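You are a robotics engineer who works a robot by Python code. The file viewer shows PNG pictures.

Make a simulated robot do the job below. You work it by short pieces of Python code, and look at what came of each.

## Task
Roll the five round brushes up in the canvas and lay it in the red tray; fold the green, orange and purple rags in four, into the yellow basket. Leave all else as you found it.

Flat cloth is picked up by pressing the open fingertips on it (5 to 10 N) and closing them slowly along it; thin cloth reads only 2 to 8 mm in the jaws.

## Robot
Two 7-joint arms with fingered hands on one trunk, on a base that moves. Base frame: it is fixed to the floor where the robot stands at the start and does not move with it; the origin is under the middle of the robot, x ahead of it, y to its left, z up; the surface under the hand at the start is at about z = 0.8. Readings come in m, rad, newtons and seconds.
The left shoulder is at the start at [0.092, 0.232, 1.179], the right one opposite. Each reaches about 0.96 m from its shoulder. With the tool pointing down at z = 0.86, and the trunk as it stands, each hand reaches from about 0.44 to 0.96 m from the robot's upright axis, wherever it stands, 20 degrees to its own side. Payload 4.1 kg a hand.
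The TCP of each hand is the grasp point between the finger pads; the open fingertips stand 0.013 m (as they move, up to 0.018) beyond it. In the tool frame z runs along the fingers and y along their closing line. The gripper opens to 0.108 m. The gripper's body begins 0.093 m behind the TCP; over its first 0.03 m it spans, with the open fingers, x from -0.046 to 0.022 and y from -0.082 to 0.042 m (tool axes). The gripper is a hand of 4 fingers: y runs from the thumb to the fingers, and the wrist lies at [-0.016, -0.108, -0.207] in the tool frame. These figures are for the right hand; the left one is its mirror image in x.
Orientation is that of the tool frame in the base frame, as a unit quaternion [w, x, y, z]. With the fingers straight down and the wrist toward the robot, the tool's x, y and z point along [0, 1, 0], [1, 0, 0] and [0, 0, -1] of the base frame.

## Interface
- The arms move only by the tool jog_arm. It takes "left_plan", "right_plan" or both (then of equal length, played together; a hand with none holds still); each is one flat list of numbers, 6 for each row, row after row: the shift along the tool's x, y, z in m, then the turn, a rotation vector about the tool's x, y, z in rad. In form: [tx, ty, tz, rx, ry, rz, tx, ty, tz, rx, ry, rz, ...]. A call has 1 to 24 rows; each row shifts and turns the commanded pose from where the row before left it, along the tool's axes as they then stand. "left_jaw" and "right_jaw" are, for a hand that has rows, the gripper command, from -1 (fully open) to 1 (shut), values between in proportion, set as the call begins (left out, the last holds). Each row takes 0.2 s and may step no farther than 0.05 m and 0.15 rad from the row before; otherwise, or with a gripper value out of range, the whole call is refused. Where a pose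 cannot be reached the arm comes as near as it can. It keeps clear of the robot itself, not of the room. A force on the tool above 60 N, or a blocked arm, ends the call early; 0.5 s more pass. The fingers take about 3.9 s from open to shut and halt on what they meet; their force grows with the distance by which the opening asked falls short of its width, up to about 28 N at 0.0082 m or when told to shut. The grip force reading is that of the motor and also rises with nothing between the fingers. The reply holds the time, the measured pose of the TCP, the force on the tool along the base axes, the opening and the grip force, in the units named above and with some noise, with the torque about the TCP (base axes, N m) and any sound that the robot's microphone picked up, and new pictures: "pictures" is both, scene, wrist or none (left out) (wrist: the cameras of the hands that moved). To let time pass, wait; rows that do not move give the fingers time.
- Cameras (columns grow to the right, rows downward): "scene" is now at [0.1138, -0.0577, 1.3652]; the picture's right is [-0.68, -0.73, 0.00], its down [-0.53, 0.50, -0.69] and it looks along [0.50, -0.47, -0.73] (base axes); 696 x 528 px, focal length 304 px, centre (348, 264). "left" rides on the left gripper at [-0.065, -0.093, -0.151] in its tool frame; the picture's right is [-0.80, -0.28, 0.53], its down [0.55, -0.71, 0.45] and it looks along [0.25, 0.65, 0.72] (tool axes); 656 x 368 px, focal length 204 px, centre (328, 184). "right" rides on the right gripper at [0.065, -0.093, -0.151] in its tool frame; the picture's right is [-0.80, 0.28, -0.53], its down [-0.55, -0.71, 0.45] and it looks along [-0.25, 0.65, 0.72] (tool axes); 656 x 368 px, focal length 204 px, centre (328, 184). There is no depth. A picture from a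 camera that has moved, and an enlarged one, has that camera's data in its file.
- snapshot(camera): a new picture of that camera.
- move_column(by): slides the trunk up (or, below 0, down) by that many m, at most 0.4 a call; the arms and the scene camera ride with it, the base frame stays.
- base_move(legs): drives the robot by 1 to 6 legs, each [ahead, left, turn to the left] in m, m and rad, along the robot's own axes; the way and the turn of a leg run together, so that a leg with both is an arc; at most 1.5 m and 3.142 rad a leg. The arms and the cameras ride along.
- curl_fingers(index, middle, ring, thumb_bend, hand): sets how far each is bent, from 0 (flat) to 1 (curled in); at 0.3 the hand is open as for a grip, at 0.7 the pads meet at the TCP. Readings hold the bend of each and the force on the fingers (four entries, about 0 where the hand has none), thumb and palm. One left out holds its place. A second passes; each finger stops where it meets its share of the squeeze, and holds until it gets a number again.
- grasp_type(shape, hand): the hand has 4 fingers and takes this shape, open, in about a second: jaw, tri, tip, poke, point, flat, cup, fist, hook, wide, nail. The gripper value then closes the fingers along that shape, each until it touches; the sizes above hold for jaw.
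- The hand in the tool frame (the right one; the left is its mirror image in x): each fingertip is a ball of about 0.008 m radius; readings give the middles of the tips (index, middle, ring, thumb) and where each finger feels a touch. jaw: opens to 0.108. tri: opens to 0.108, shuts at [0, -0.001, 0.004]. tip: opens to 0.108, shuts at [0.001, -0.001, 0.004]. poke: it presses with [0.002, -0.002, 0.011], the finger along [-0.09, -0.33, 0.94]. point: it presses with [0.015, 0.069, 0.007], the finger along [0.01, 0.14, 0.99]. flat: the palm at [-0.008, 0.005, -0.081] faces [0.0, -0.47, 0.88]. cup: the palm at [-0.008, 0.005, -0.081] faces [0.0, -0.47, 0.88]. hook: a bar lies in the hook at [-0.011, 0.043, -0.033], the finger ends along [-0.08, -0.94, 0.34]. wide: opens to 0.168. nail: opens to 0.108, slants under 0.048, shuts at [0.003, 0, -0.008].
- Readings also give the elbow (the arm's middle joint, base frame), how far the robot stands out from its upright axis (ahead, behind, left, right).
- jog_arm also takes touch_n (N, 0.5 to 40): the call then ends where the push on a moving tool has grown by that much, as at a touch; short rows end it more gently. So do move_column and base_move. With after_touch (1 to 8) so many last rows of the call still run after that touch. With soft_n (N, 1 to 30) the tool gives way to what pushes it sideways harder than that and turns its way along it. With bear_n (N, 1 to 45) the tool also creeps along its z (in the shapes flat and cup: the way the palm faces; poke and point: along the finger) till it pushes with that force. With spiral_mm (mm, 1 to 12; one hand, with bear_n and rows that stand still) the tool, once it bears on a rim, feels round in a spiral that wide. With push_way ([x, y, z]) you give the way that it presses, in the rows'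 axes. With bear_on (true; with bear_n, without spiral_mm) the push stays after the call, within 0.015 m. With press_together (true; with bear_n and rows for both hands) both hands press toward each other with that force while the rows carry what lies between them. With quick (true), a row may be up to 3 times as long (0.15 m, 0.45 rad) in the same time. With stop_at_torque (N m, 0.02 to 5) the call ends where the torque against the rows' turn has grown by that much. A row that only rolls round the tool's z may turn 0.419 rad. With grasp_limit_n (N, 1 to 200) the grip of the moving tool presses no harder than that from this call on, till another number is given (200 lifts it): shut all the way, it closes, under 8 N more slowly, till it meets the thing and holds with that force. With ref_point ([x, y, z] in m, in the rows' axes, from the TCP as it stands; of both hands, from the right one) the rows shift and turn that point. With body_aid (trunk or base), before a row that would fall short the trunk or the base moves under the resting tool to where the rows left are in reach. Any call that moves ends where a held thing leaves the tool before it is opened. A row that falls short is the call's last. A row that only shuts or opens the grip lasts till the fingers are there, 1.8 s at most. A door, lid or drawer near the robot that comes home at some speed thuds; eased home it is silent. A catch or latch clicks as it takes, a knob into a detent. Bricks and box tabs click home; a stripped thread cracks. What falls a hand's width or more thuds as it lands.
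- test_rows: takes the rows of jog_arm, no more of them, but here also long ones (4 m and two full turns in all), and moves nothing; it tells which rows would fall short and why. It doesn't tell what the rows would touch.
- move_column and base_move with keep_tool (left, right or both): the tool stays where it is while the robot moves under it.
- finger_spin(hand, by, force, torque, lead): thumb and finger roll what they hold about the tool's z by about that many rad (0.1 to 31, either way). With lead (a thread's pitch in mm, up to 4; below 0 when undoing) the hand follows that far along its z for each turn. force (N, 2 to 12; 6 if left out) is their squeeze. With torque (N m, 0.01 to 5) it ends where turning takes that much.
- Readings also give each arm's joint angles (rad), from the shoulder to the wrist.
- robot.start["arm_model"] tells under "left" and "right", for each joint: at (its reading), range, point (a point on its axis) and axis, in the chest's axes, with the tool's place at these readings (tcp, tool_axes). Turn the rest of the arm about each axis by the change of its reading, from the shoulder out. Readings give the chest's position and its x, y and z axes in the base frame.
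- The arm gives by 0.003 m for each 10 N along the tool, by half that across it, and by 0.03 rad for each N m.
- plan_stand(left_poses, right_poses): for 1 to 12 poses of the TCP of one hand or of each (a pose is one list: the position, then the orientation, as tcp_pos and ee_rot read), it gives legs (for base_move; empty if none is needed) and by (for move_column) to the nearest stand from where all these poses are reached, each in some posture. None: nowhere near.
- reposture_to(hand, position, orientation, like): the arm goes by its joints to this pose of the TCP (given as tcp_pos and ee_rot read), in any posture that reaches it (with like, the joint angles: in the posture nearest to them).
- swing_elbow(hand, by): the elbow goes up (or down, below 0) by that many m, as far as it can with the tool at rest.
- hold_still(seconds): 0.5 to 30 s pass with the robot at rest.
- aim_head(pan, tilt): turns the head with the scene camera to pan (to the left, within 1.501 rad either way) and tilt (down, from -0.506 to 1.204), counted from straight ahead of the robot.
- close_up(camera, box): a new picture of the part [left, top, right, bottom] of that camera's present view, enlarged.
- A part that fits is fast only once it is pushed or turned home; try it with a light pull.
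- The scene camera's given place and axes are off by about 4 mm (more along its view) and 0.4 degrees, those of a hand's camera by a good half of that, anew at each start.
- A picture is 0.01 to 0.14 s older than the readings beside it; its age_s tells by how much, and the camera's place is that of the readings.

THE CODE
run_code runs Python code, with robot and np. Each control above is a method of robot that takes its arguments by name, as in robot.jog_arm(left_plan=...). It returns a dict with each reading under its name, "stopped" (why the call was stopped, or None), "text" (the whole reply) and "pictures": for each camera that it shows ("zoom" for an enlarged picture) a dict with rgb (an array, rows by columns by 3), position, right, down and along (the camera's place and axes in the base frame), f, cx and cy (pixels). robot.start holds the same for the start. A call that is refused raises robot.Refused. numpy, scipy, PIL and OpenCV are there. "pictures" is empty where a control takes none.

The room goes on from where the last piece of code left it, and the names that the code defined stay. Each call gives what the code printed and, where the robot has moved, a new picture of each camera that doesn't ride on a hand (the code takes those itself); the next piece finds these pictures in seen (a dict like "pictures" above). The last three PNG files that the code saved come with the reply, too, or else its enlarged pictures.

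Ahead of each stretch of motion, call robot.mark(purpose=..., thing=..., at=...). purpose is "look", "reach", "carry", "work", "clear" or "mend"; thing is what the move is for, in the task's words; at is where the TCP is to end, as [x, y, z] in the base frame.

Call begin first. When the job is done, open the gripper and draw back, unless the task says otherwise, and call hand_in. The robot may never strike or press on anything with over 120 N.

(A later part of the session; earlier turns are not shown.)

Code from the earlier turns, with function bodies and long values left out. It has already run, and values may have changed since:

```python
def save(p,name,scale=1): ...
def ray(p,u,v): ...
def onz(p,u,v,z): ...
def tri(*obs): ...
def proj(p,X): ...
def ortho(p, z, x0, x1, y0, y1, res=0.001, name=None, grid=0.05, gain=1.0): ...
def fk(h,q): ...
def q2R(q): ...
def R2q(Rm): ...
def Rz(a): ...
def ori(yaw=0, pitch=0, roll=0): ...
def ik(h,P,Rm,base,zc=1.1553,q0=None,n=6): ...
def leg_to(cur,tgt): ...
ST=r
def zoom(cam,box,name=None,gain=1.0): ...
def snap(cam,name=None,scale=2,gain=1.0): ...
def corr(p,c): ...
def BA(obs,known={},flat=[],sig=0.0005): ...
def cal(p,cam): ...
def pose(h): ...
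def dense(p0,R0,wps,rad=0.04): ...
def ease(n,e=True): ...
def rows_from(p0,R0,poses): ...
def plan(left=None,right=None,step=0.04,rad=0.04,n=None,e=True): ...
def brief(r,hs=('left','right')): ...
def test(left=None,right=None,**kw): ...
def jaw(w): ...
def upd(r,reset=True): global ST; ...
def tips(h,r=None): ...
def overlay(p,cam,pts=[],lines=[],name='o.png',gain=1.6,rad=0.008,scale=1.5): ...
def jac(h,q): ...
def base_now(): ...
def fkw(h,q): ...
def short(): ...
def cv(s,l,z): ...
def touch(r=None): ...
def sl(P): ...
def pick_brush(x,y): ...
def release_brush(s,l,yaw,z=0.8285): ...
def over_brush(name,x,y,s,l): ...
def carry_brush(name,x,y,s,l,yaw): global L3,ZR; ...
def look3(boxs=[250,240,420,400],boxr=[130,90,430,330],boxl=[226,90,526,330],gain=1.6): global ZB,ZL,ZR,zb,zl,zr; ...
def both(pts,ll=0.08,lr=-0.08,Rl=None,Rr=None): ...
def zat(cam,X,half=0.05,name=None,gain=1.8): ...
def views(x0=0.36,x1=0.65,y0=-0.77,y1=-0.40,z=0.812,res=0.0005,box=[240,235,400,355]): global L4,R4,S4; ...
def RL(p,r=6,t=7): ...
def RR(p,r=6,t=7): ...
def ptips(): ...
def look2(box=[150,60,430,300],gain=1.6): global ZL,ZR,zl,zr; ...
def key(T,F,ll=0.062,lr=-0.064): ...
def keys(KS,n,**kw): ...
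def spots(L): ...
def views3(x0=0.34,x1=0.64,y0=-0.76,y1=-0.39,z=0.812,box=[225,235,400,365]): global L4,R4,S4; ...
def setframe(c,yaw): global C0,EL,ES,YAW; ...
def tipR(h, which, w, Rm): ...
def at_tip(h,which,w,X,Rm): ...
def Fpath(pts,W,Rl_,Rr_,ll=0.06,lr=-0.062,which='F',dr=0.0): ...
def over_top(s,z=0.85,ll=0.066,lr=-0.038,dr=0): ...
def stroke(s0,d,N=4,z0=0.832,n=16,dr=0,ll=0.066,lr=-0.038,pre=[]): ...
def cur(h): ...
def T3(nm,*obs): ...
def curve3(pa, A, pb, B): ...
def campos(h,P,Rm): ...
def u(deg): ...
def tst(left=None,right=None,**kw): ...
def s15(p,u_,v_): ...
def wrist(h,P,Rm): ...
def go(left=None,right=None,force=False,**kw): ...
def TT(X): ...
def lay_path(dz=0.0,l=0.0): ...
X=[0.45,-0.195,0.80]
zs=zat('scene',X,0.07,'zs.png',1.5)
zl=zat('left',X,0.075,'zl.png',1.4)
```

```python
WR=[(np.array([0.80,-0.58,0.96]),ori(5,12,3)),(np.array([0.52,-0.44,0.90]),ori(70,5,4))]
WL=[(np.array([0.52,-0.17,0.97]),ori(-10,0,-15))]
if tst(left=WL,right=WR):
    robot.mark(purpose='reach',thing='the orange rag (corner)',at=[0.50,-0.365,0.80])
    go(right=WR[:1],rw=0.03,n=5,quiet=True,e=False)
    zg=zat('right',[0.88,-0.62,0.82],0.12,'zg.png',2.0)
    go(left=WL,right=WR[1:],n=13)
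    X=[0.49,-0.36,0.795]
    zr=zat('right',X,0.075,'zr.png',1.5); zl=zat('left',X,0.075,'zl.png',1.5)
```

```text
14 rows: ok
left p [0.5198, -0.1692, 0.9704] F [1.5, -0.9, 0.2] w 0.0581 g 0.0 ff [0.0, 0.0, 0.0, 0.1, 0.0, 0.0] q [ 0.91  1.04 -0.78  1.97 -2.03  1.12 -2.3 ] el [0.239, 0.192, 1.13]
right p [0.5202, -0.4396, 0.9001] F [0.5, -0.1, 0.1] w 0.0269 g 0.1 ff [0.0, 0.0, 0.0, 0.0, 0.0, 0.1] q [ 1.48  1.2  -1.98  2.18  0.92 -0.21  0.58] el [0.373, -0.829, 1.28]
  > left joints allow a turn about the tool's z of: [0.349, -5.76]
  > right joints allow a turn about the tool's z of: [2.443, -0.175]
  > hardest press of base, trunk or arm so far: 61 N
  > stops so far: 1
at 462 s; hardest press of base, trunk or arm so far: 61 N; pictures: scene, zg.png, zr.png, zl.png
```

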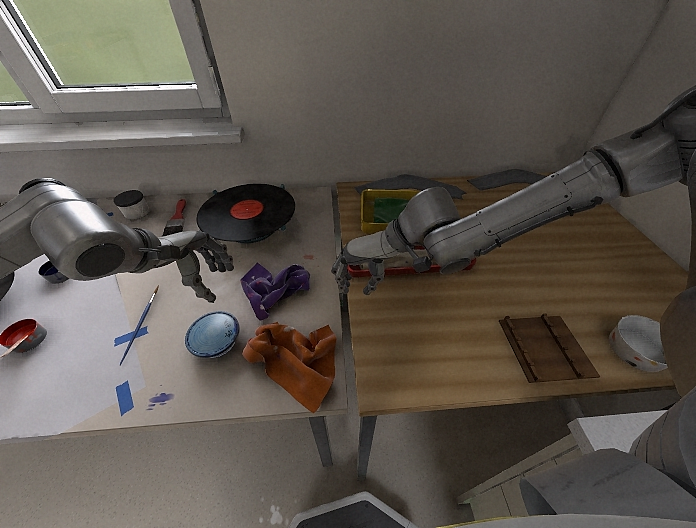

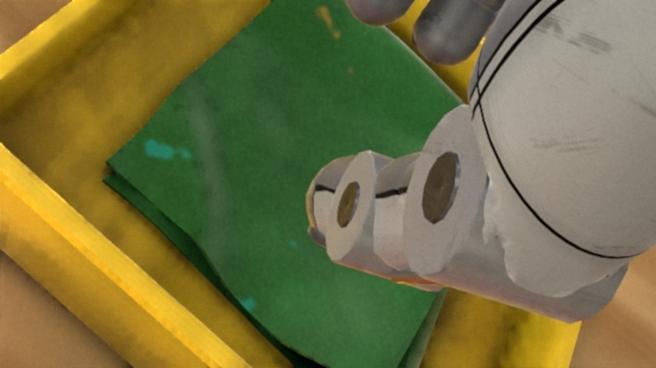

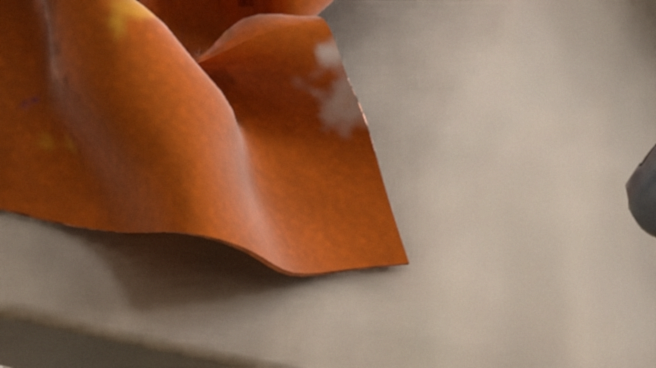

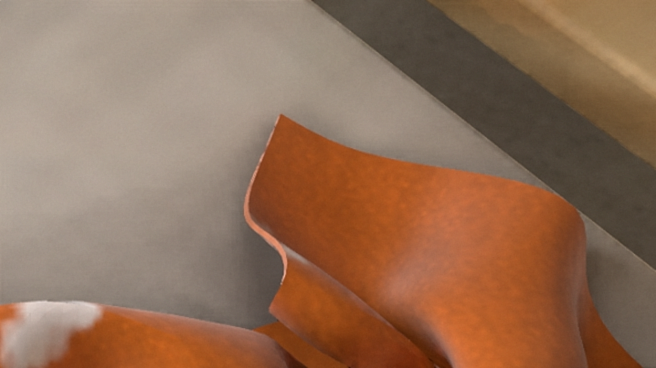

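```python
T3('O2',(zr,409,264),(zl,281,113),(zs,523,279)) if False else None
zs=zat('scene',[0.49,-0.36,0.795],0.07,'zs.png',1.6)
T3('O2',(zr,409,264),(zl,281,113))
curve3(zr,[(370,267),(330,272),(295,276),(260,260),(220,241),(180,233),(130,232),(60,222)],zl,[(281,113),(320,135),(370,154),(430,164),(490,174),(540,187),(575,206),(586,235),(587,290),(610,330),(640,368)])
print('table edge',[onz(zr,u_,v_,0.785).round(3) for u_,v_ in [(20,310),(150,340),(280,365)]])
```

```text
O2 [ 0.5115 -0.3713  0.7872] sl (0.5115, -0.3713) err [0.0004, 0.0004]
(370, 267) (0.5031, -0.3734) 0.7861 [0.0, 0.0]
(330, 272) (0.494, -0.3769) 0.7864 [0.0, 0.0]
(295, 276) (0.486, -0.381) 0.7891 [0.0001, 0.0001]
(260, 260) (0.4768, -0.383) 0.7967 [0.0, 0.0]
(220, 241) (0.467, -0.3845) 0.8039 [0.0, 0.0]
(180, 233) (0.459, -0.3853) 0.8054 [0.0, 0.0]
(130, 232) (0.4505, -0.3819) 0.7957 [0.0, 0.0]
(60, 222) (0.4376, -0.3778) 0.7868 [0.0, 0.0]
table edge [array([ 0.435, -0.398,  0.785]), array([ 0.46 , -0.399,  0.785]), array([ 0.487, -0.4  ,  0.785])]
at 462 s; hardest press of base, trunk or arm so far: 61 N; pictures: zs.png
```

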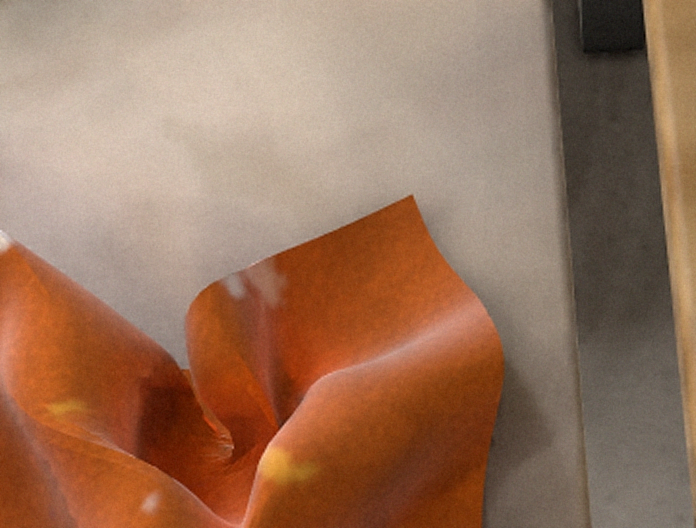

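```python
Ro=ori(72,17,2); w=0.07
def TR(X,w_=None,R_=None): return at_tip('right','T',w if w_ is None else w_,X,Ro if R_ is None else R_)
W=[TR([0.466,-0.399,0.83]),TR([0.466,-0.398,0.796])]
W2=[TR([0.472,-0.380,0.7945]),TR([0.486,-0.370,0.797]),TR([0.490,-0.368,0.812])]
for k in 'FI': print(k,(W[1][0]+tipR('right',k,w,Ro)).round(3))
print('wrist',wrist('right',*W[1]).round(3))
if tst(right=W+W2+[TR([0.49,-0.368,0.815],0.0)]):
    go(right=W,rw=w,n=10,rad=0.015)
    print(tips('right').round(4))
    X=[0.48,-0.375,0.80]
    zr=zat('right',X,0.06,'zr.png',1.7); zs=zat('scene',X,0.08,'zs.png',1.6)
```

```text
F [ 0.497 -0.321  0.82 ]
I [ 0.479 -0.316  0.821]
wrist [ 0.446 -0.521  0.977]
7 rows: ok
right p [0.4746, -0.3585, 0.8109] F [-0.5, 0.6, 0.8] w 0.0706 g 0.0 ff [0.0, 0.0, 0.1, 0.0, 0.1, 0.0] q [ 0.83  1.   -1.5   2.09  0.34 -0.33  0.73] el [0.343, -0.829, 1.083]
  > right joints allow a turn about the tool's z of: [2.094, -3.84]
  > hardest press of base, trunk or arm so far: 61 N
  > stops so far: 1
[[ 0.4789 -0.3155  0.8188]
 [ 0.4976 -0.3224  0.8193]
 [ 0.5137 -0.3279  0.8227]
 [ 0.4671 -0.3979  0.7948]]
at 464 s; hardest press of base, trunk or arm so far: 61 N; pictures: scene, zr.png, zs.png
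```

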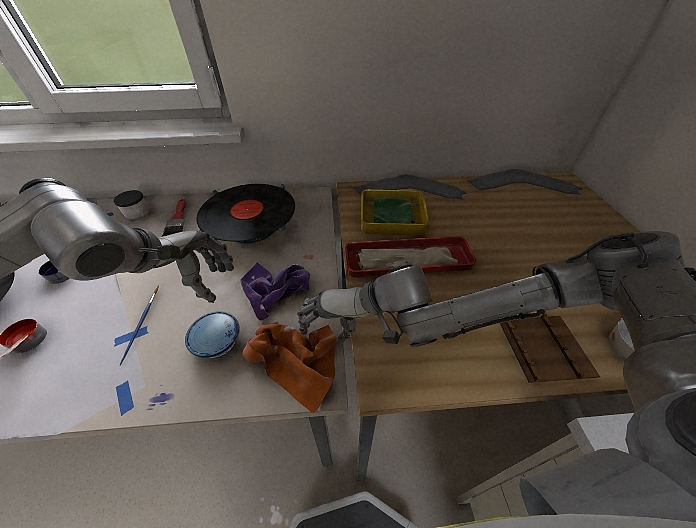

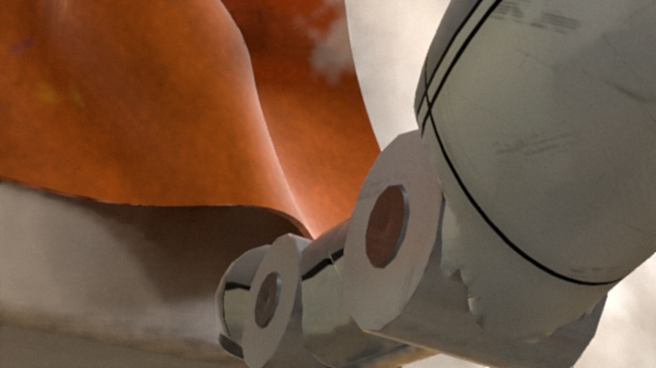

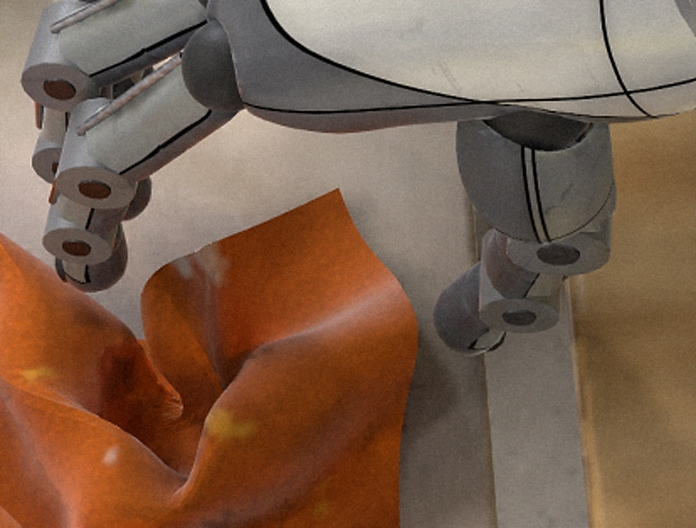

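```python
robot.mark(purpose='work',thing='the orange rag (pinch corner)',at=[0.49,-0.365,0.81])
go(right=[TR([0.469,-0.379,0.7938]),TR([0.480,-0.371,0.7945])],n=5,rad=0.008)
print(tips('right').round(4))
zr=zat('right',X,0.06,'zr.png',1.7); zs=zat('scene',X,0.08,'zs.png',1.6); zl=zat('left',X,0.08,'zl.png',1.6)
```

```text
right p [0.4888, -0.3316, 0.8103] F [-1.1, -0.9, -0.6] w 0.0706 g 0.1 ff [0.0, 0.0, 0.0, 0.1, 0.0, 0.0] q [ 0.87  0.93 -1.5   2.04  0.37 -0.34  0.73] el [0.359, -0.807, 1.0751]
  > right joints allow a turn about the tool's z of: [2.094, -3.84]
  > hardest press of base, trunk or arm so far: 61 N
  > stops so far: 1
[[ 0.4932 -0.2887  0.8185]
 [ 0.5119 -0.2956  0.819 ]
 [ 0.528  -0.3012  0.8223]
 [ 0.4812 -0.3708  0.7939]]
at 466 s; hardest press of base, trunk or arm so far: 61 N; pictures: scene, zr.png, zs.png, zl.png
```

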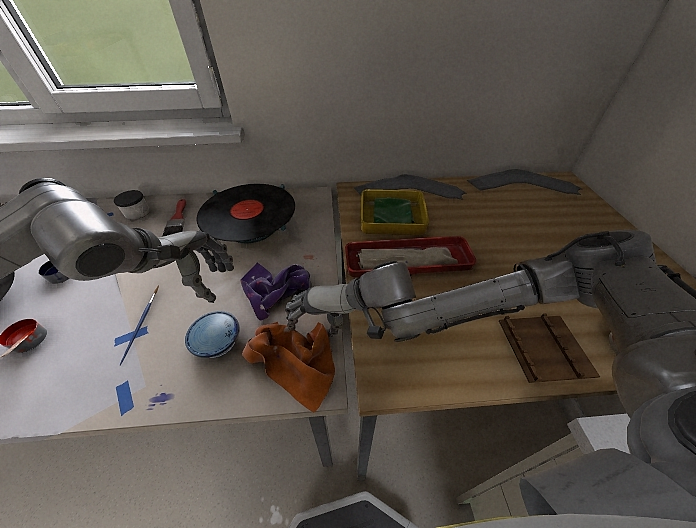

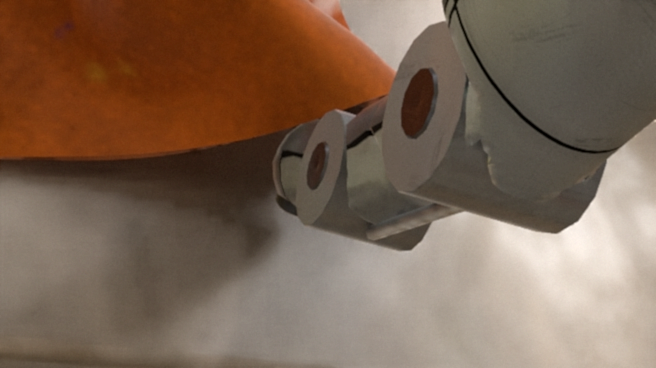

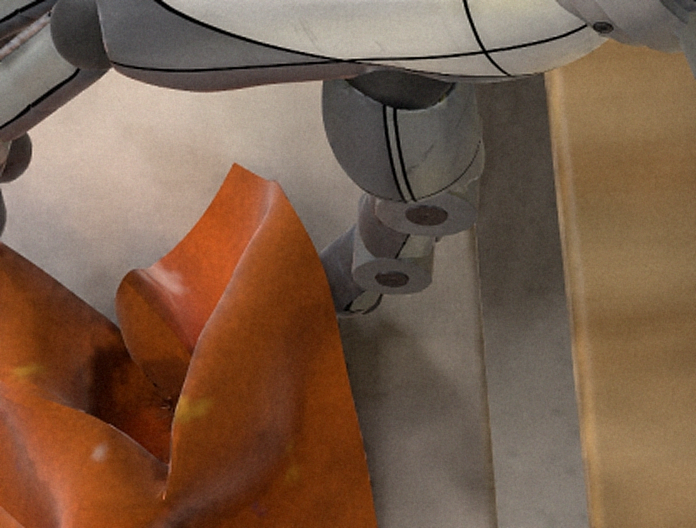

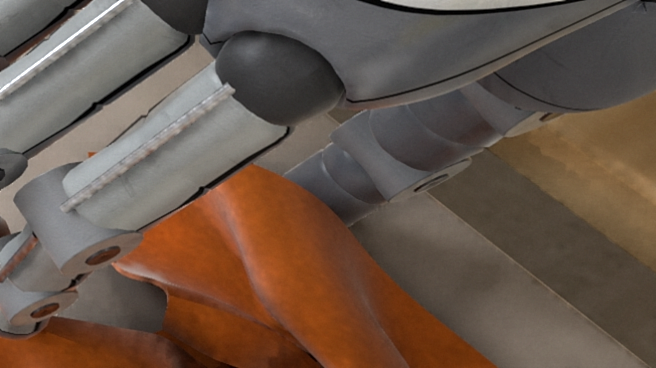

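```python
T3('tip',(zs,234,162),(zl,90,153))
T3('cone',(zs,131,269),(zl,114,264))
print([onz(zs,275,181,z).round(4) for z in (0.79,0.80,0.81)])
print('edge');curve3(zs,[(300,225),(322,265),(338,320),(355,410)],zr,[(395,88),(340,110),(280,133),(200,150),(100,158),(0,160)])
print('ridge');curve3(zs,[(245,245),(215,305),(190,365)],zl,[(195,200),(225,250),(260,290),(290,335)])
```

```text
tip [ 0.5215 -0.3484  0.7866] sl (0.5215, -0.3484) err [0.0006, 0.0006]
cone [ 0.4922 -0.3239  0.7948] sl (0.4922, -0.3239) err [0.0014, 0.0014]
[array([ 0.5131, -0.3581,  0.79  ]), array([ 0.5066, -0.3582,  0.8   ]), array([ 0.5001, -0.3583,  0.81  ])]
edge
(300, 225) (0.4848, -0.363) 0.8143 [0.0, 0.0]
(322, 265) (0.4755, -0.367) 0.8117 [0.0001, 0.0001]
(338, 320) (0.4658, -0.3693) 0.8036 [0.0001, 0.0001]
(355, 410) (0.4482, -0.371) 0.7943 [0.0001, 0.0001]
ridge
(245, 245) (0.4917, -0.3499) 0.7978 [0.0, 0.0]
(215, 305) (0.4742, -0.3421) 0.8024 [0.0, 0.0]
(190, 365) (0.4585, -0.3359) 0.8052 [0.0004, 0.0004]
at 466 s; hardest press of base, trunk or arm so far: 61 N; pictures: none, as the robot has not moved
```

```python
Pp=np.array([0.503,-0.356,0.799])-0.0035*Ro[:,2]
go(right=[TR([0.481,-0.380,0.797]),TR([0.496,-0.379,0.797])],n=4,rad=0.005,quiet=True)
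go(right=[(Pp,Ro)],rw=0.0,n=12,e=False,still=2,grasp_limit_n=15)
print(tips('right').round(4))
zr=zat('right',Pp,0.06,'zr.png',1.7); zs=zat('scene',Pp,0.08,'zs.png',1.6)
```

```text
right p [0.5025, -0.3568, 0.8028] F [-1.8, 1.2, 0.8] w 0.0 g 14.6 ff [0.1, 0.1, 0.0, 0.0, 0.1, 0.0] q [ 0.88  0.97 -1.53  2.    0.4  -0.26  0.7 ] el [0.355, -0.819, 1.087]
  > right joints allow a turn about the tool's z of: [2.094, -4.189]
  > hardest press of base, trunk or arm so far: 61 N
  > stops so far: 1
[[ 0.495  -0.3499  0.7992]
 [ 0.5128 -0.357   0.7992]
 [ 0.5299 -0.3647  0.8009]
 [ 0.4998 -0.3618  0.797 ]]
at 471 s; hardest press of base, trunk or arm so far: 61 N; pictures: scene, zr.png, zs.png
```

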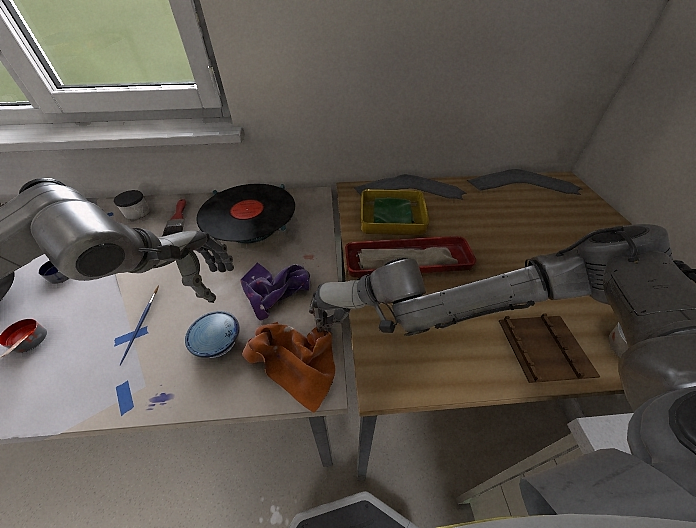

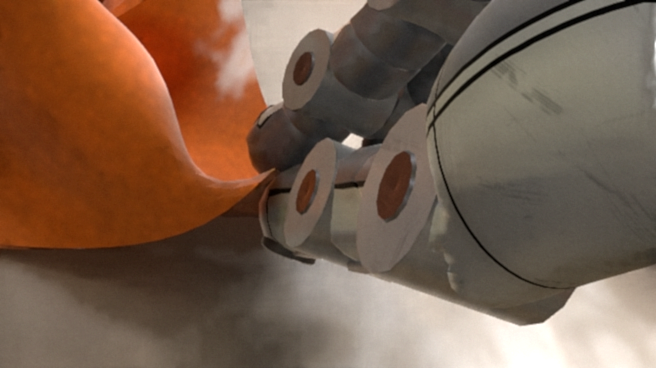

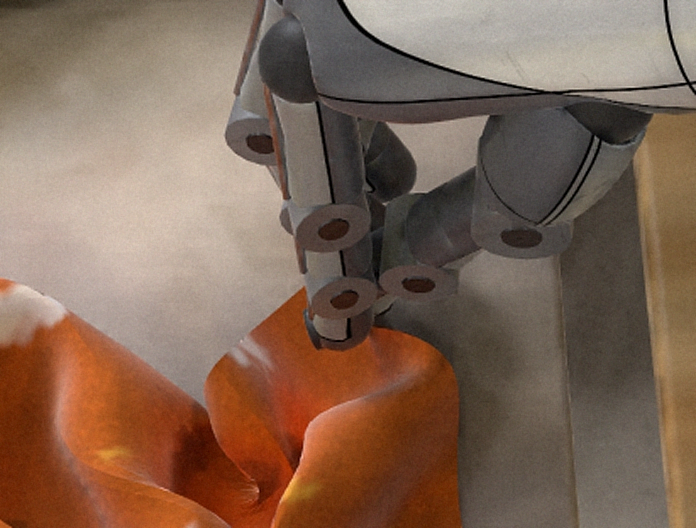

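```python
W=[(np.array([0.49,-0.35,0.87]),Ro),(np.array([0.47,-0.35,1.05]),ori(55,12,8)),(np.array([0.50,-0.45,1.15]),ori(35,12,12)),(np.array([0.54,-0.62,1.15]),ori(15,12,15))]
if tst(right=W):
    robot.mark(purpose='carry',thing='the orange rag',at=[0.54,-0.62,1.15])
    go(right=W,n=21,rad=0.08)
    X=[0.54,-0.62,0.97]
    zs=zat('scene',X,0.24,'zs.png',1.8); pl=cal(snap('left','l.png',1.5,1.5),'left'); pr=cal(snap('right','r.png',1.5,1.5),'right')
```

```text
16 rows: ok
right p [0.5407, -0.6196, 1.1503] F [-1.7, 0.4, -0.1] w 0.0 g 3.1 ff [0.0, 0.0, 0.0, 0.0, 0.1, 0.0] q [ 1.99  1.9  -1.98  2.43  1.18 -0.59  1.09] el [0.147, -0.94, 1.349]
  > right joints allow a turn about the tool's z of: [2.793, -0.175]
  > hardest press of base, trunk or arm so far: 61 N
  > stops so far: 1
at 478 s; hardest press of base, trunk or arm so far: 61 N; pictures: scene, zs.png, l.png, r.png
```

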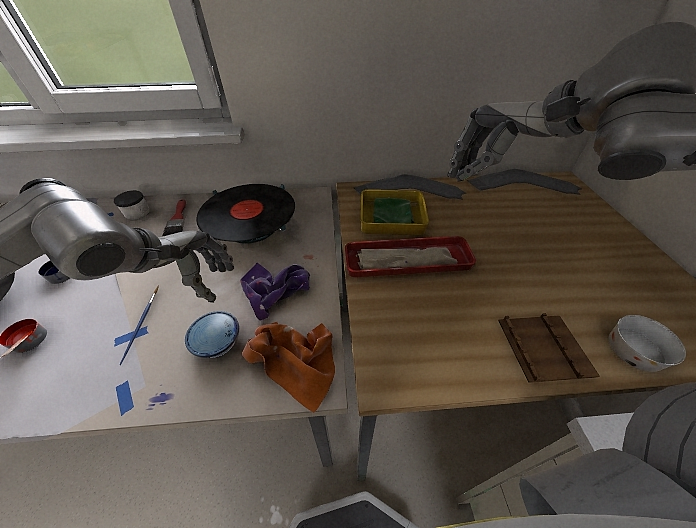

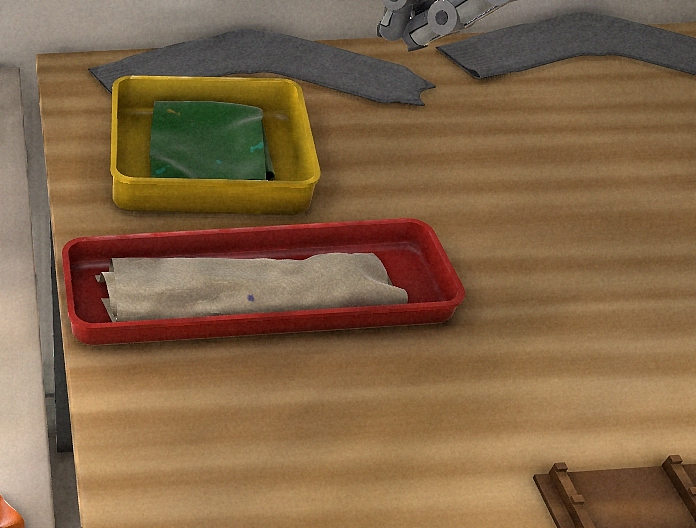

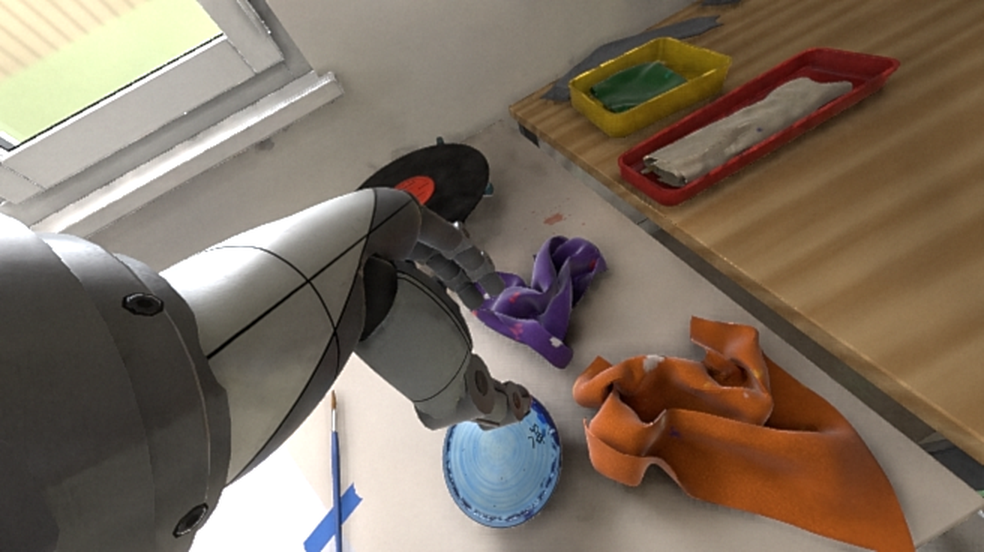

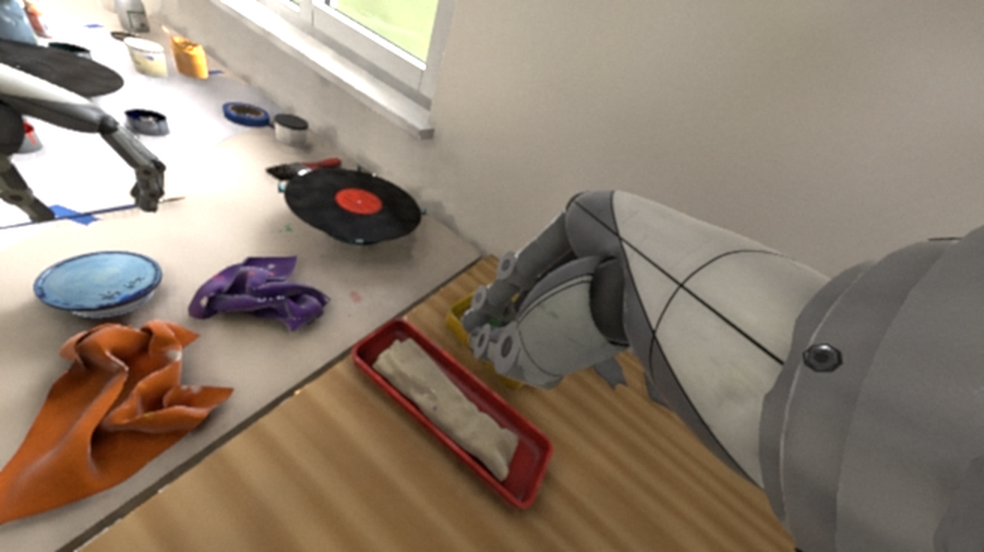

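```python
X=[0.49,-0.35,0.795]
zs=zat('scene',X,0.07,'zs.png',1.6); zl=zat('left',X,0.08,'zl.png',1.5); zr=zat('right',X,0.09,'zr.png',1.5)
```

```text
at 478 s; hardest press of base, trunk or arm so far: 61 N; pictures: zs.png, zl.png, zr.png
```

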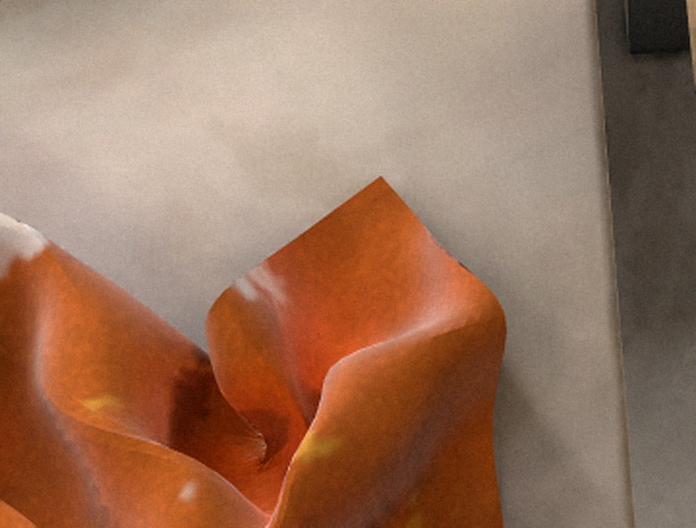

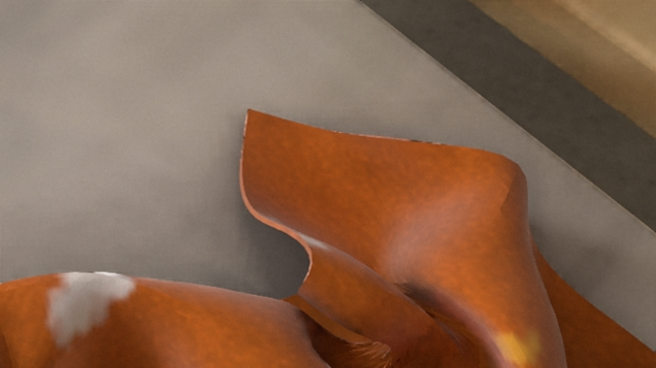

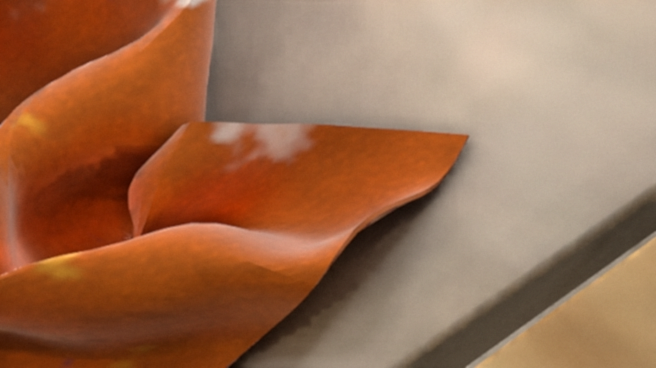

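```python
O2=T3('tip',(zs,381,176),(zl,248,109),(zr,469,135))
print('left edge');curve3(zs,[(340,206),(300,235),(260,263),(225,290)],zr,[(469,135),(400,129),(310,124),(240,123),(185,123)])
print('right edge');curve3(zs,[(410,210),(440,244),(475,278),(505,325)],zr,[(469,135),(450,170),(428,192),(380,213),(352,236),(325,275),(290,315),(235,366)])
T3('white',(zs,255,287),(zr,270,140))
```

```text
tip [ 0.5187 -0.3566  0.7863] sl (0.5187, -0.3566) err [0.0014, 0.001, 0.0019]
left edge
(340, 206) (0.5227, -0.3478) 0.7709 [0.0011, 0.0011]
(300, 235) (0.5266, -0.3386) 0.7548 [0.0006, 0.0006]
(260, 263) (0.5296, -0.3292) 0.7398 [0.0, 0.0]
(225, 290) (0.5269, -0.3209) 0.735 [0.0, 0.0]
right edge
(410, 210) (0.5078, -0.3632) 0.7878 [0.0, 0.0]
(440, 244) (0.4904, -0.3685) 0.8011 [0.0, 0.0]
(475, 278) (0.4789, -0.3747) 0.8055 [0.0, 0.0]
(505, 325) (0.4677, -0.3795) 0.8052 [0.0, 0.0]
white [ 0.4876 -0.3305  0.7994] sl (0.4876, -0.3305) err [0.0008, 0.0008]
at 478 s; hardest press of base, trunk or arm so far: 61 N; pictures: none, as the robot has not moved
```

```python
Ra=ori(-13,1.5,-4)
P=np.array([0.4945,-0.353,0.806])
W=[(P+[0,0.01,0.07],Ra),(P,Ra)]
WR=[(np.array([0.60,-0.70,1.06]),ori(15,5,35))]
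if tst(left=W,right=WR):
    robot.mark(purpose='mend',thing='the orange rag (corner again)',at=[float(v) for v in P])
    go(left=W,right=WR,lw=0.032,rw=0.032,n=12,rad=0.04)
    print(tips('left').round(4))
    zr=zat('right',P,0.08,'zr.png',1.6); zl=zat('left',P,0.06,'zl.png',1.7)
```

```text
9 rows: ok
left p [0.4951, -0.3525, 0.8062] F [0.4, 0.0, -0.2] w 0.0331 g 0.0 ff [0.0, 0.0, 0.0, 0.0, 0.0, 0.0] q [ 0.92  0.5  -1.11  1.86 -2.66  1.3  -2.02] el [0.32, 0.033, 1.021]
right p [0.5997, -0.699, 1.0596] F [-1.5, -1.3, -0.7] w 0.0318 g 0.0 ff [0.0, 0.1, 0.0, 0.1, 0.1, 0.0] q [ 1.74  1.74 -1.94  1.87  2.55 -0.48 -0.12] el [0.206, -0.925, 1.348]
  > left joints allow a turn about the tool's z of: [0.698, -5.934]
  > right joints allow a turn about the tool's z of: [0.0, -2.094]
  > hardest press of base, trunk or arm so far: 61 N
  > stops so far: 1
[[ 0.5164 -0.367   0.8031]
 [ 0.5193 -0.3487  0.8014]
 [ 0.5245 -0.3325  0.8045]
 [ 0.4722 -0.3474  0.8023]]
at 481 s; hardest press of base, trunk or arm so far: 61 N; pictures: scene, zr.png, zl.png
```

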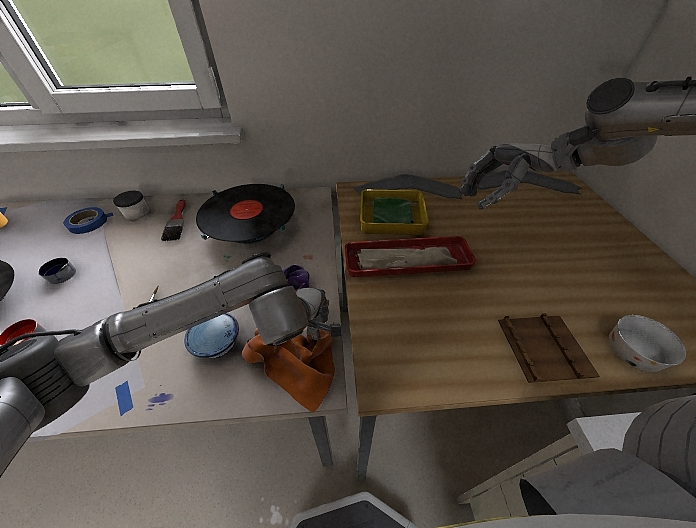

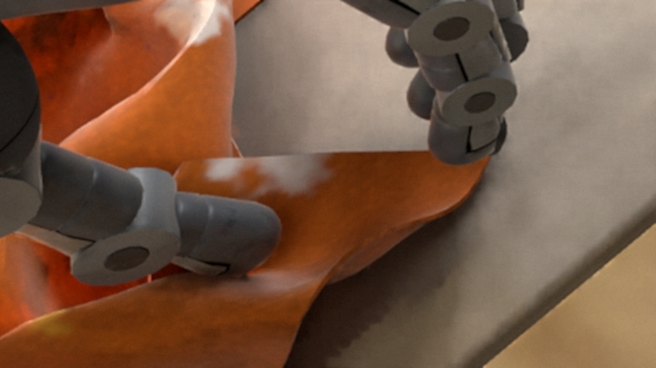

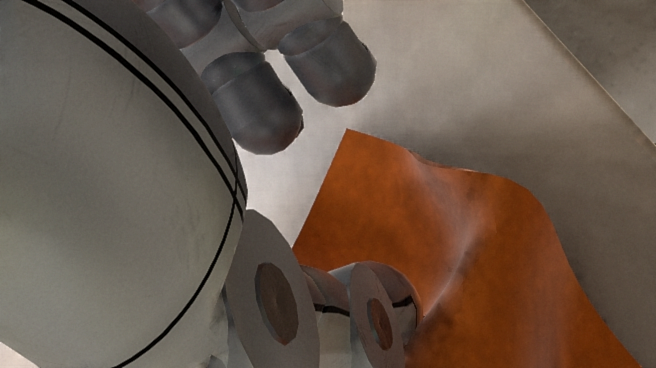

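```python
robot.mark(purpose='work',thing='the orange rag (pinch corner)',at=[0.493,-0.352,0.798])
go(left=[(np.array([0.4925,-0.3522,0.7985]),Ra)],n=4,bear_n=8,quiet=True)
print(tips('left').round(4),ST['left_contact_force'],ST['left_finger forces'])
go(left=[cur('left')],lw=0.0,n=9,bear_n=8,grasp_limit_n=15)
print(tips('left').round(4))
zr0=zat('right',P,0.07,'zr0.png',1.6)
go(left=[(np.array([0.485,-0.35,0.86]),Ra)],n=5)
zr=zat('right',P+[0,0,0.03],0.1,'zr.png',1.6)
```

```text
[[ 0.5139 -0.3678  0.7908]
 [ 0.5167 -0.3494  0.7891]
 [ 0.5218 -0.3332  0.7922]
 [ 0.4703 -0.3474  0.7907]] [-0.2, 2.3, 12.3] [0.0, 0.1, 0.0, 0.0, 0.0, 0.0]
left p [0.4921, -0.3541, 0.794] F [-1.0, 1.5, 9.4] w 0.0 g 14.6 ff [0.0, 0.0, 0.1, 0.0, 0.1, 0.0] q [ 0.9   0.49 -1.13  1.86 -2.7   1.29 -2.  ] el [0.316, 0.031, 1.014]
  > left joints allow a turn about the tool's z of: [0.873, -5.934]
  > hardest press of base, trunk or arm so far: 61 N
  > stops so far: 1
[[ 0.4907 -0.3635  0.7908]
 [ 0.4913 -0.3442  0.7909]
 [ 0.4993 -0.3285  0.7913]
 [ 0.4863 -0.3538  0.7907]]
left p [0.4857, -0.3491, 0.8566] F [1.2, -0.4, 0.1] w 0.0 g 2.6 ff [0.1, 0.1, 0.0, 0.0, 0.0, 0.1] q [ 0.97  0.53 -1.07  1.96 -2.58  1.4  -2.  ] el [0.332, 0.039, 1.046]
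  > left joints allow a turn about the tool's z of: [0.873, -5.934]
  > hardest press of base, trunk or arm so far: 61 N
  > stops so far: 1
at 489 s; hardest press of base, trunk or arm so far: 61 N; pictures: scene, zr0.png, zr.png
```

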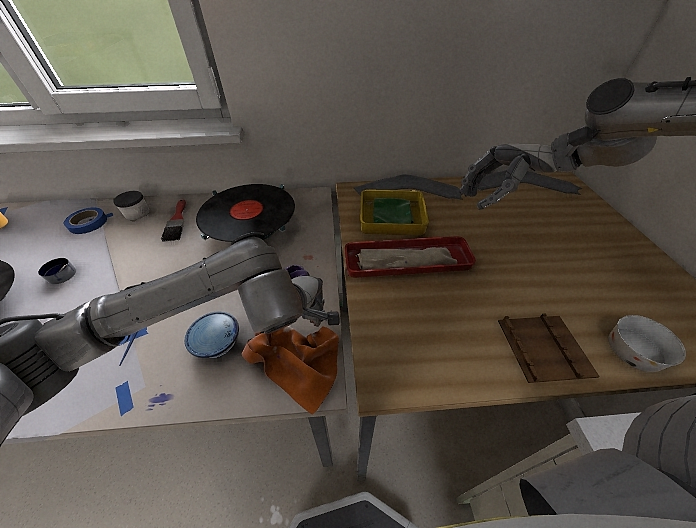

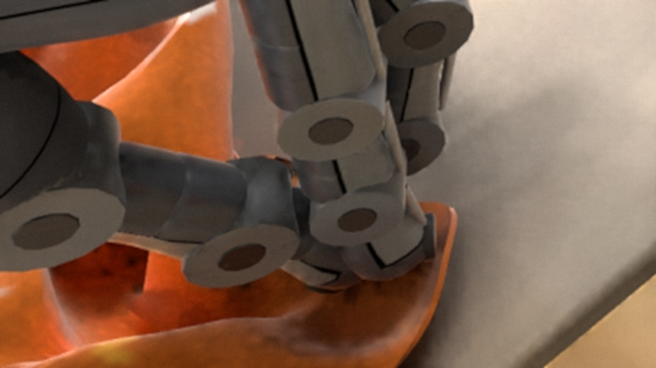

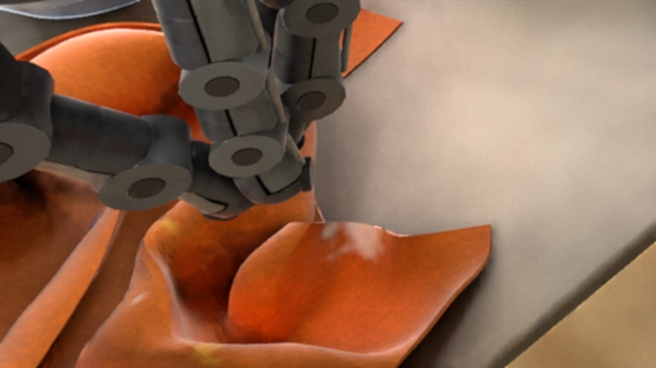

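```python
X=[0.50,-0.36,0.795]
zl=zat('left',X,0.06,'zl.png',1.7); zr=zat('right',X,0.06,'zr.png',1.6); zs=zat('scene',X,0.06,'zs.png',1.6)
```

```text
at 490 s; hardest press of base, trunk or arm so far: 61 N; pictures: zl.png, zr.png, zs.png
```

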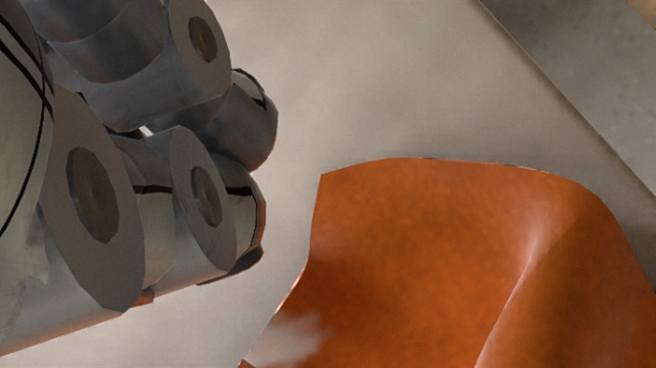

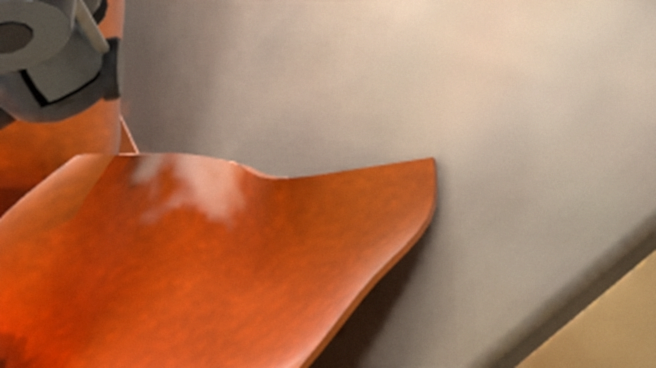

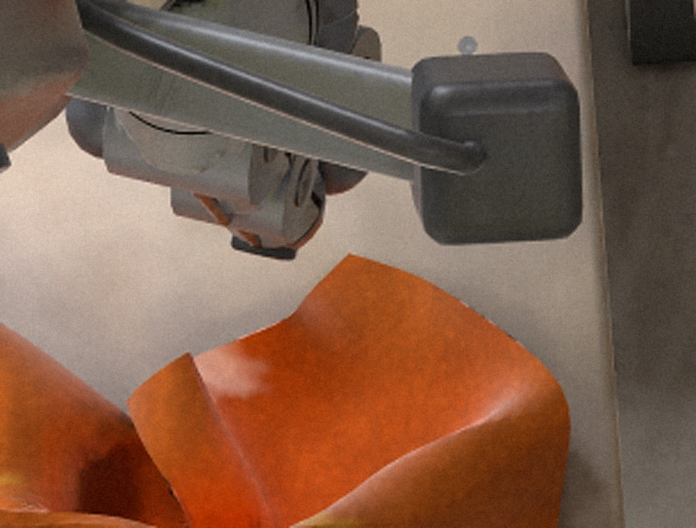

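```python
O2=T3('tip',(zs,350,254),(zl,321,175),(zr,436,157))
print('right edge');curve3(zs,[(400,268),(450,294),(500,326),(545,365),(568,410)],zr,[(436,157),(438,200),(428,230),(385,275),(345,322),(308,368)])
print('right edge');curve3(zl,[(380,159),(450,161),(520,167),(580,183)],zr,[(436,157),(438,200),(428,230),(385,275),(345,322),(308,368)])
T3('left kink',(zs,290,318),(zl,308,258),(zr,285,178))
T3('white',(zs,235,377),(zr,200,190),(zl,290,340))
```

```text
tip [ 0.5123 -0.3589  0.7823] sl (0.5123, -0.3589) err [0.0013, 0.0013, 0.0023]
right edge
(400, 268) (0.507, -0.3684) 0.7828 [0.0, 0.0]
(450, 294) (0.4971, -0.3766) 0.7881 [0.0, 0.0]
(500, 326) (0.4864, -0.3844) 0.7933 [0.0, 0.0]
(545, 365) (0.479, -0.39) 0.795 [0.0023, 0.0023]
(568, 410) (0.4759, -0.3909) 0.7919 [0.0065, 0.0065]
right edge
(380, 159) (0.505, -0.3699) 0.7824 [0.0, 0.0]
(450, 161) (0.4915, -0.3796) 0.7897 [0.0, 0.0]
(520, 167) (0.4803, -0.3877) 0.7943 [0.0004, 0.0004]
(580, 183) (0.4762, -0.3912) 0.7943 [0.0053, 0.0053]
left kink [ 0.4953 -0.3481  0.7918] sl (0.4953, -0.3481) err [0.0012, 0.0011, 0.0023]
white [ 0.4855 -0.3373  0.7918] sl (0.4855, -0.3373) err [0.0019, 0.0027, 0.0009]
at 490 s; hardest press of base, trunk or arm so far: 61 N; pictures: none, as the robot has not moved
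```

```python
Ra=ori(8,1.5,-4)
P=np.array([0.468,-0.366,0.797])
robot.mark(purpose='mend',thing='the orange rag (pinch the arch)',at=[float(v) for v in P])
if tst(left=[(P+[0,0,0.05],Ra),(P,Ra)]):
    go(left=[(P+[0,0,0.052],Ra)],lw=0.046,n=6,quiet=True)
    go(left=[(P,Ra)],n=4,quiet=True)
    print(tips('left').round(4),ST['left_contact_force'])
    zr0=zat('right',P,0.07,'zr0.png',1.6)
    go(left=[(P+[0,0,-0.002],Ra)],n=2,bear_n=5,quiet=True)
    go(left=[cur('left')],lw=0.0,n=10,bear_n=5,grasp_limit_n=15)
    zr1=zat('right',P,0.07,'zr1.png',1.6)
    go(left=[(np.array([0.466,-0.36,0.86]),Ra)],n=5)
    zr=zat('right',P+[0,0,0.03],0.1,'zr.png',1.6)
```

```text
6 rows: ok
[[ 0.4995 -0.3708  0.7937]
 [ 0.4968 -0.3527  0.792 ]
 [ 0.4955 -0.3365  0.7951]
 [ 0.4373 -0.3682  0.7925]] [0.1, 0.5, 1.9]
left p [0.4681, -0.3663, 0.7953] F [0.9, 2.5, 5.0] w 0.0 g 15.0 ff [0.0, 0.1, 0.1, 0.0, 0.1, 0.0] q [ 1.1   0.39 -1.36  1.87 -2.7   1.57 -1.41] el [0.363, -0.021, 1.062]
  > left joints allow a turn about the tool's z of: [2.618, -5.411]
  > hardest press of base, trunk or arm so far: 61 N
  > stops so far: 1
left p [0.4664, -0.3595, 0.8584] F [0.1, -0.9, -1.6] w 0.0 g 15.0 ff [0.0, 0.0, 0.0, 0.0, 0.0, 0.0] q [ 1.19  0.44 -1.3   1.96 -2.57  1.66 -1.42] el [0.378, -0.013, 1.101]
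  > left joints allow a turn about the tool's z of: [1.222, -5.411]
  > hardest press of base, trunk or arm so far: 61 N
  > stops so far: 1
at 500 s; hardest press of base, trunk or arm so far: 61 N; pictures: scene, zr0.png, zr1.png, zr.png
```

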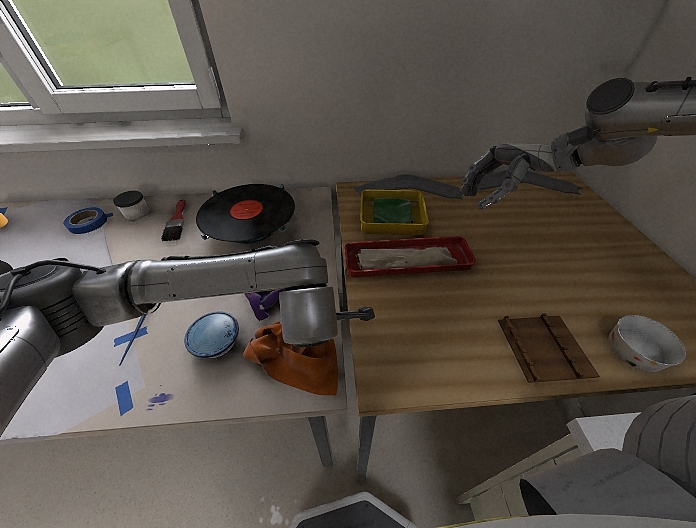

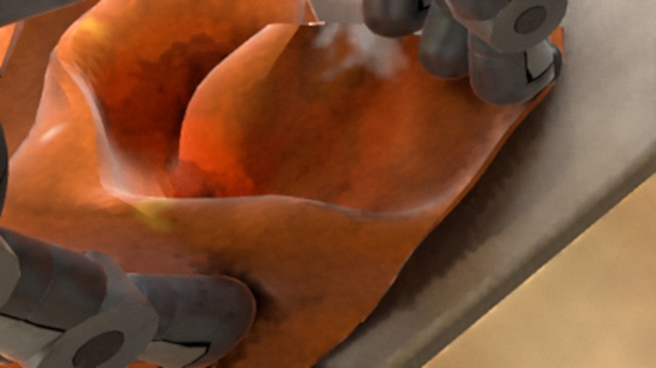

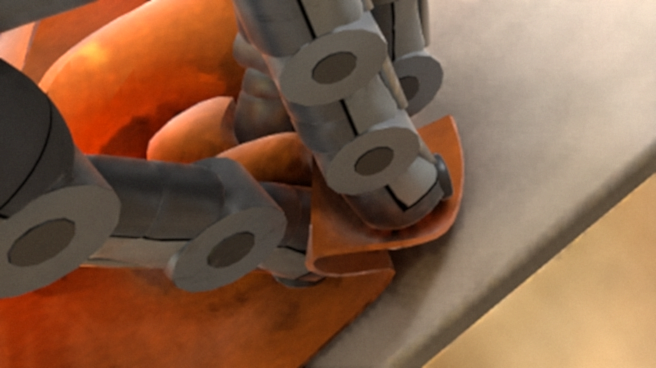

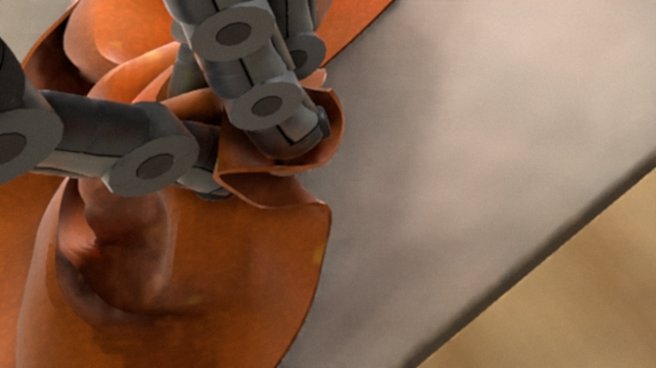

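```python
W=[(np.array([0.45,-0.33,1.0]),ori(5,8,-8)),(np.array([0.47,-0.38,1.12]),ori(0,15,-15)),(np.array([0.52,-0.50,1.14]),ori(0,15,-20))]
WR=[(np.array([0.56,-0.68,1.0]),ori(5,0,45))]
if tst(left=W,right=WR):
    robot.mark(purpose='carry',thing='the orange rag',at=[0.52,-0.50,1.14])
    go(left=W,right=WR,n=16,rad=0.08)
    X=[0.52,-0.50,0.98]
    zs=zat('scene',X,0.22,'zs.png',1.7); pl=cal(snap('left','l.png',1.5,1.5),'left'); pr=cal(snap('right','r.png',1.5,1.5),'right')
```

```text
12 rows: ok
left p [0.5189, -0.5004, 1.1405] F [0.9, 1.0, 0.1] w 0.0 g 14.8 ff [0.0, 0.0, 0.0, 0.0, 0.0, 0.0] q [ 1.61  0.36 -1.    1.84 -2.38  1.55 -1.48] el [0.411, -0.085, 1.262]
right p [0.5605, -0.6802, 1.0] F [-2.8, -0.4, 0.5] w 0.0318 g 0.1 ff [0.0, 0.0, 0.0, 0.2, 0.0, 0.1] q [ 1.44  1.78 -1.78  2.01  2.62 -0.27 -0.04] el [0.193, -0.936, 1.326]
  > left joints allow a turn about the tool's z of: [1.047, -5.411]
  > right joints allow a turn about the tool's z of: [0.0, 0.0]
  > hardest press of base, trunk or arm so far: 61 N
  > stops so far: 1
at 504 s; hardest press of base, trunk or arm so far: 61 N; pictures: scene, zs.png, l.png, r.png
```

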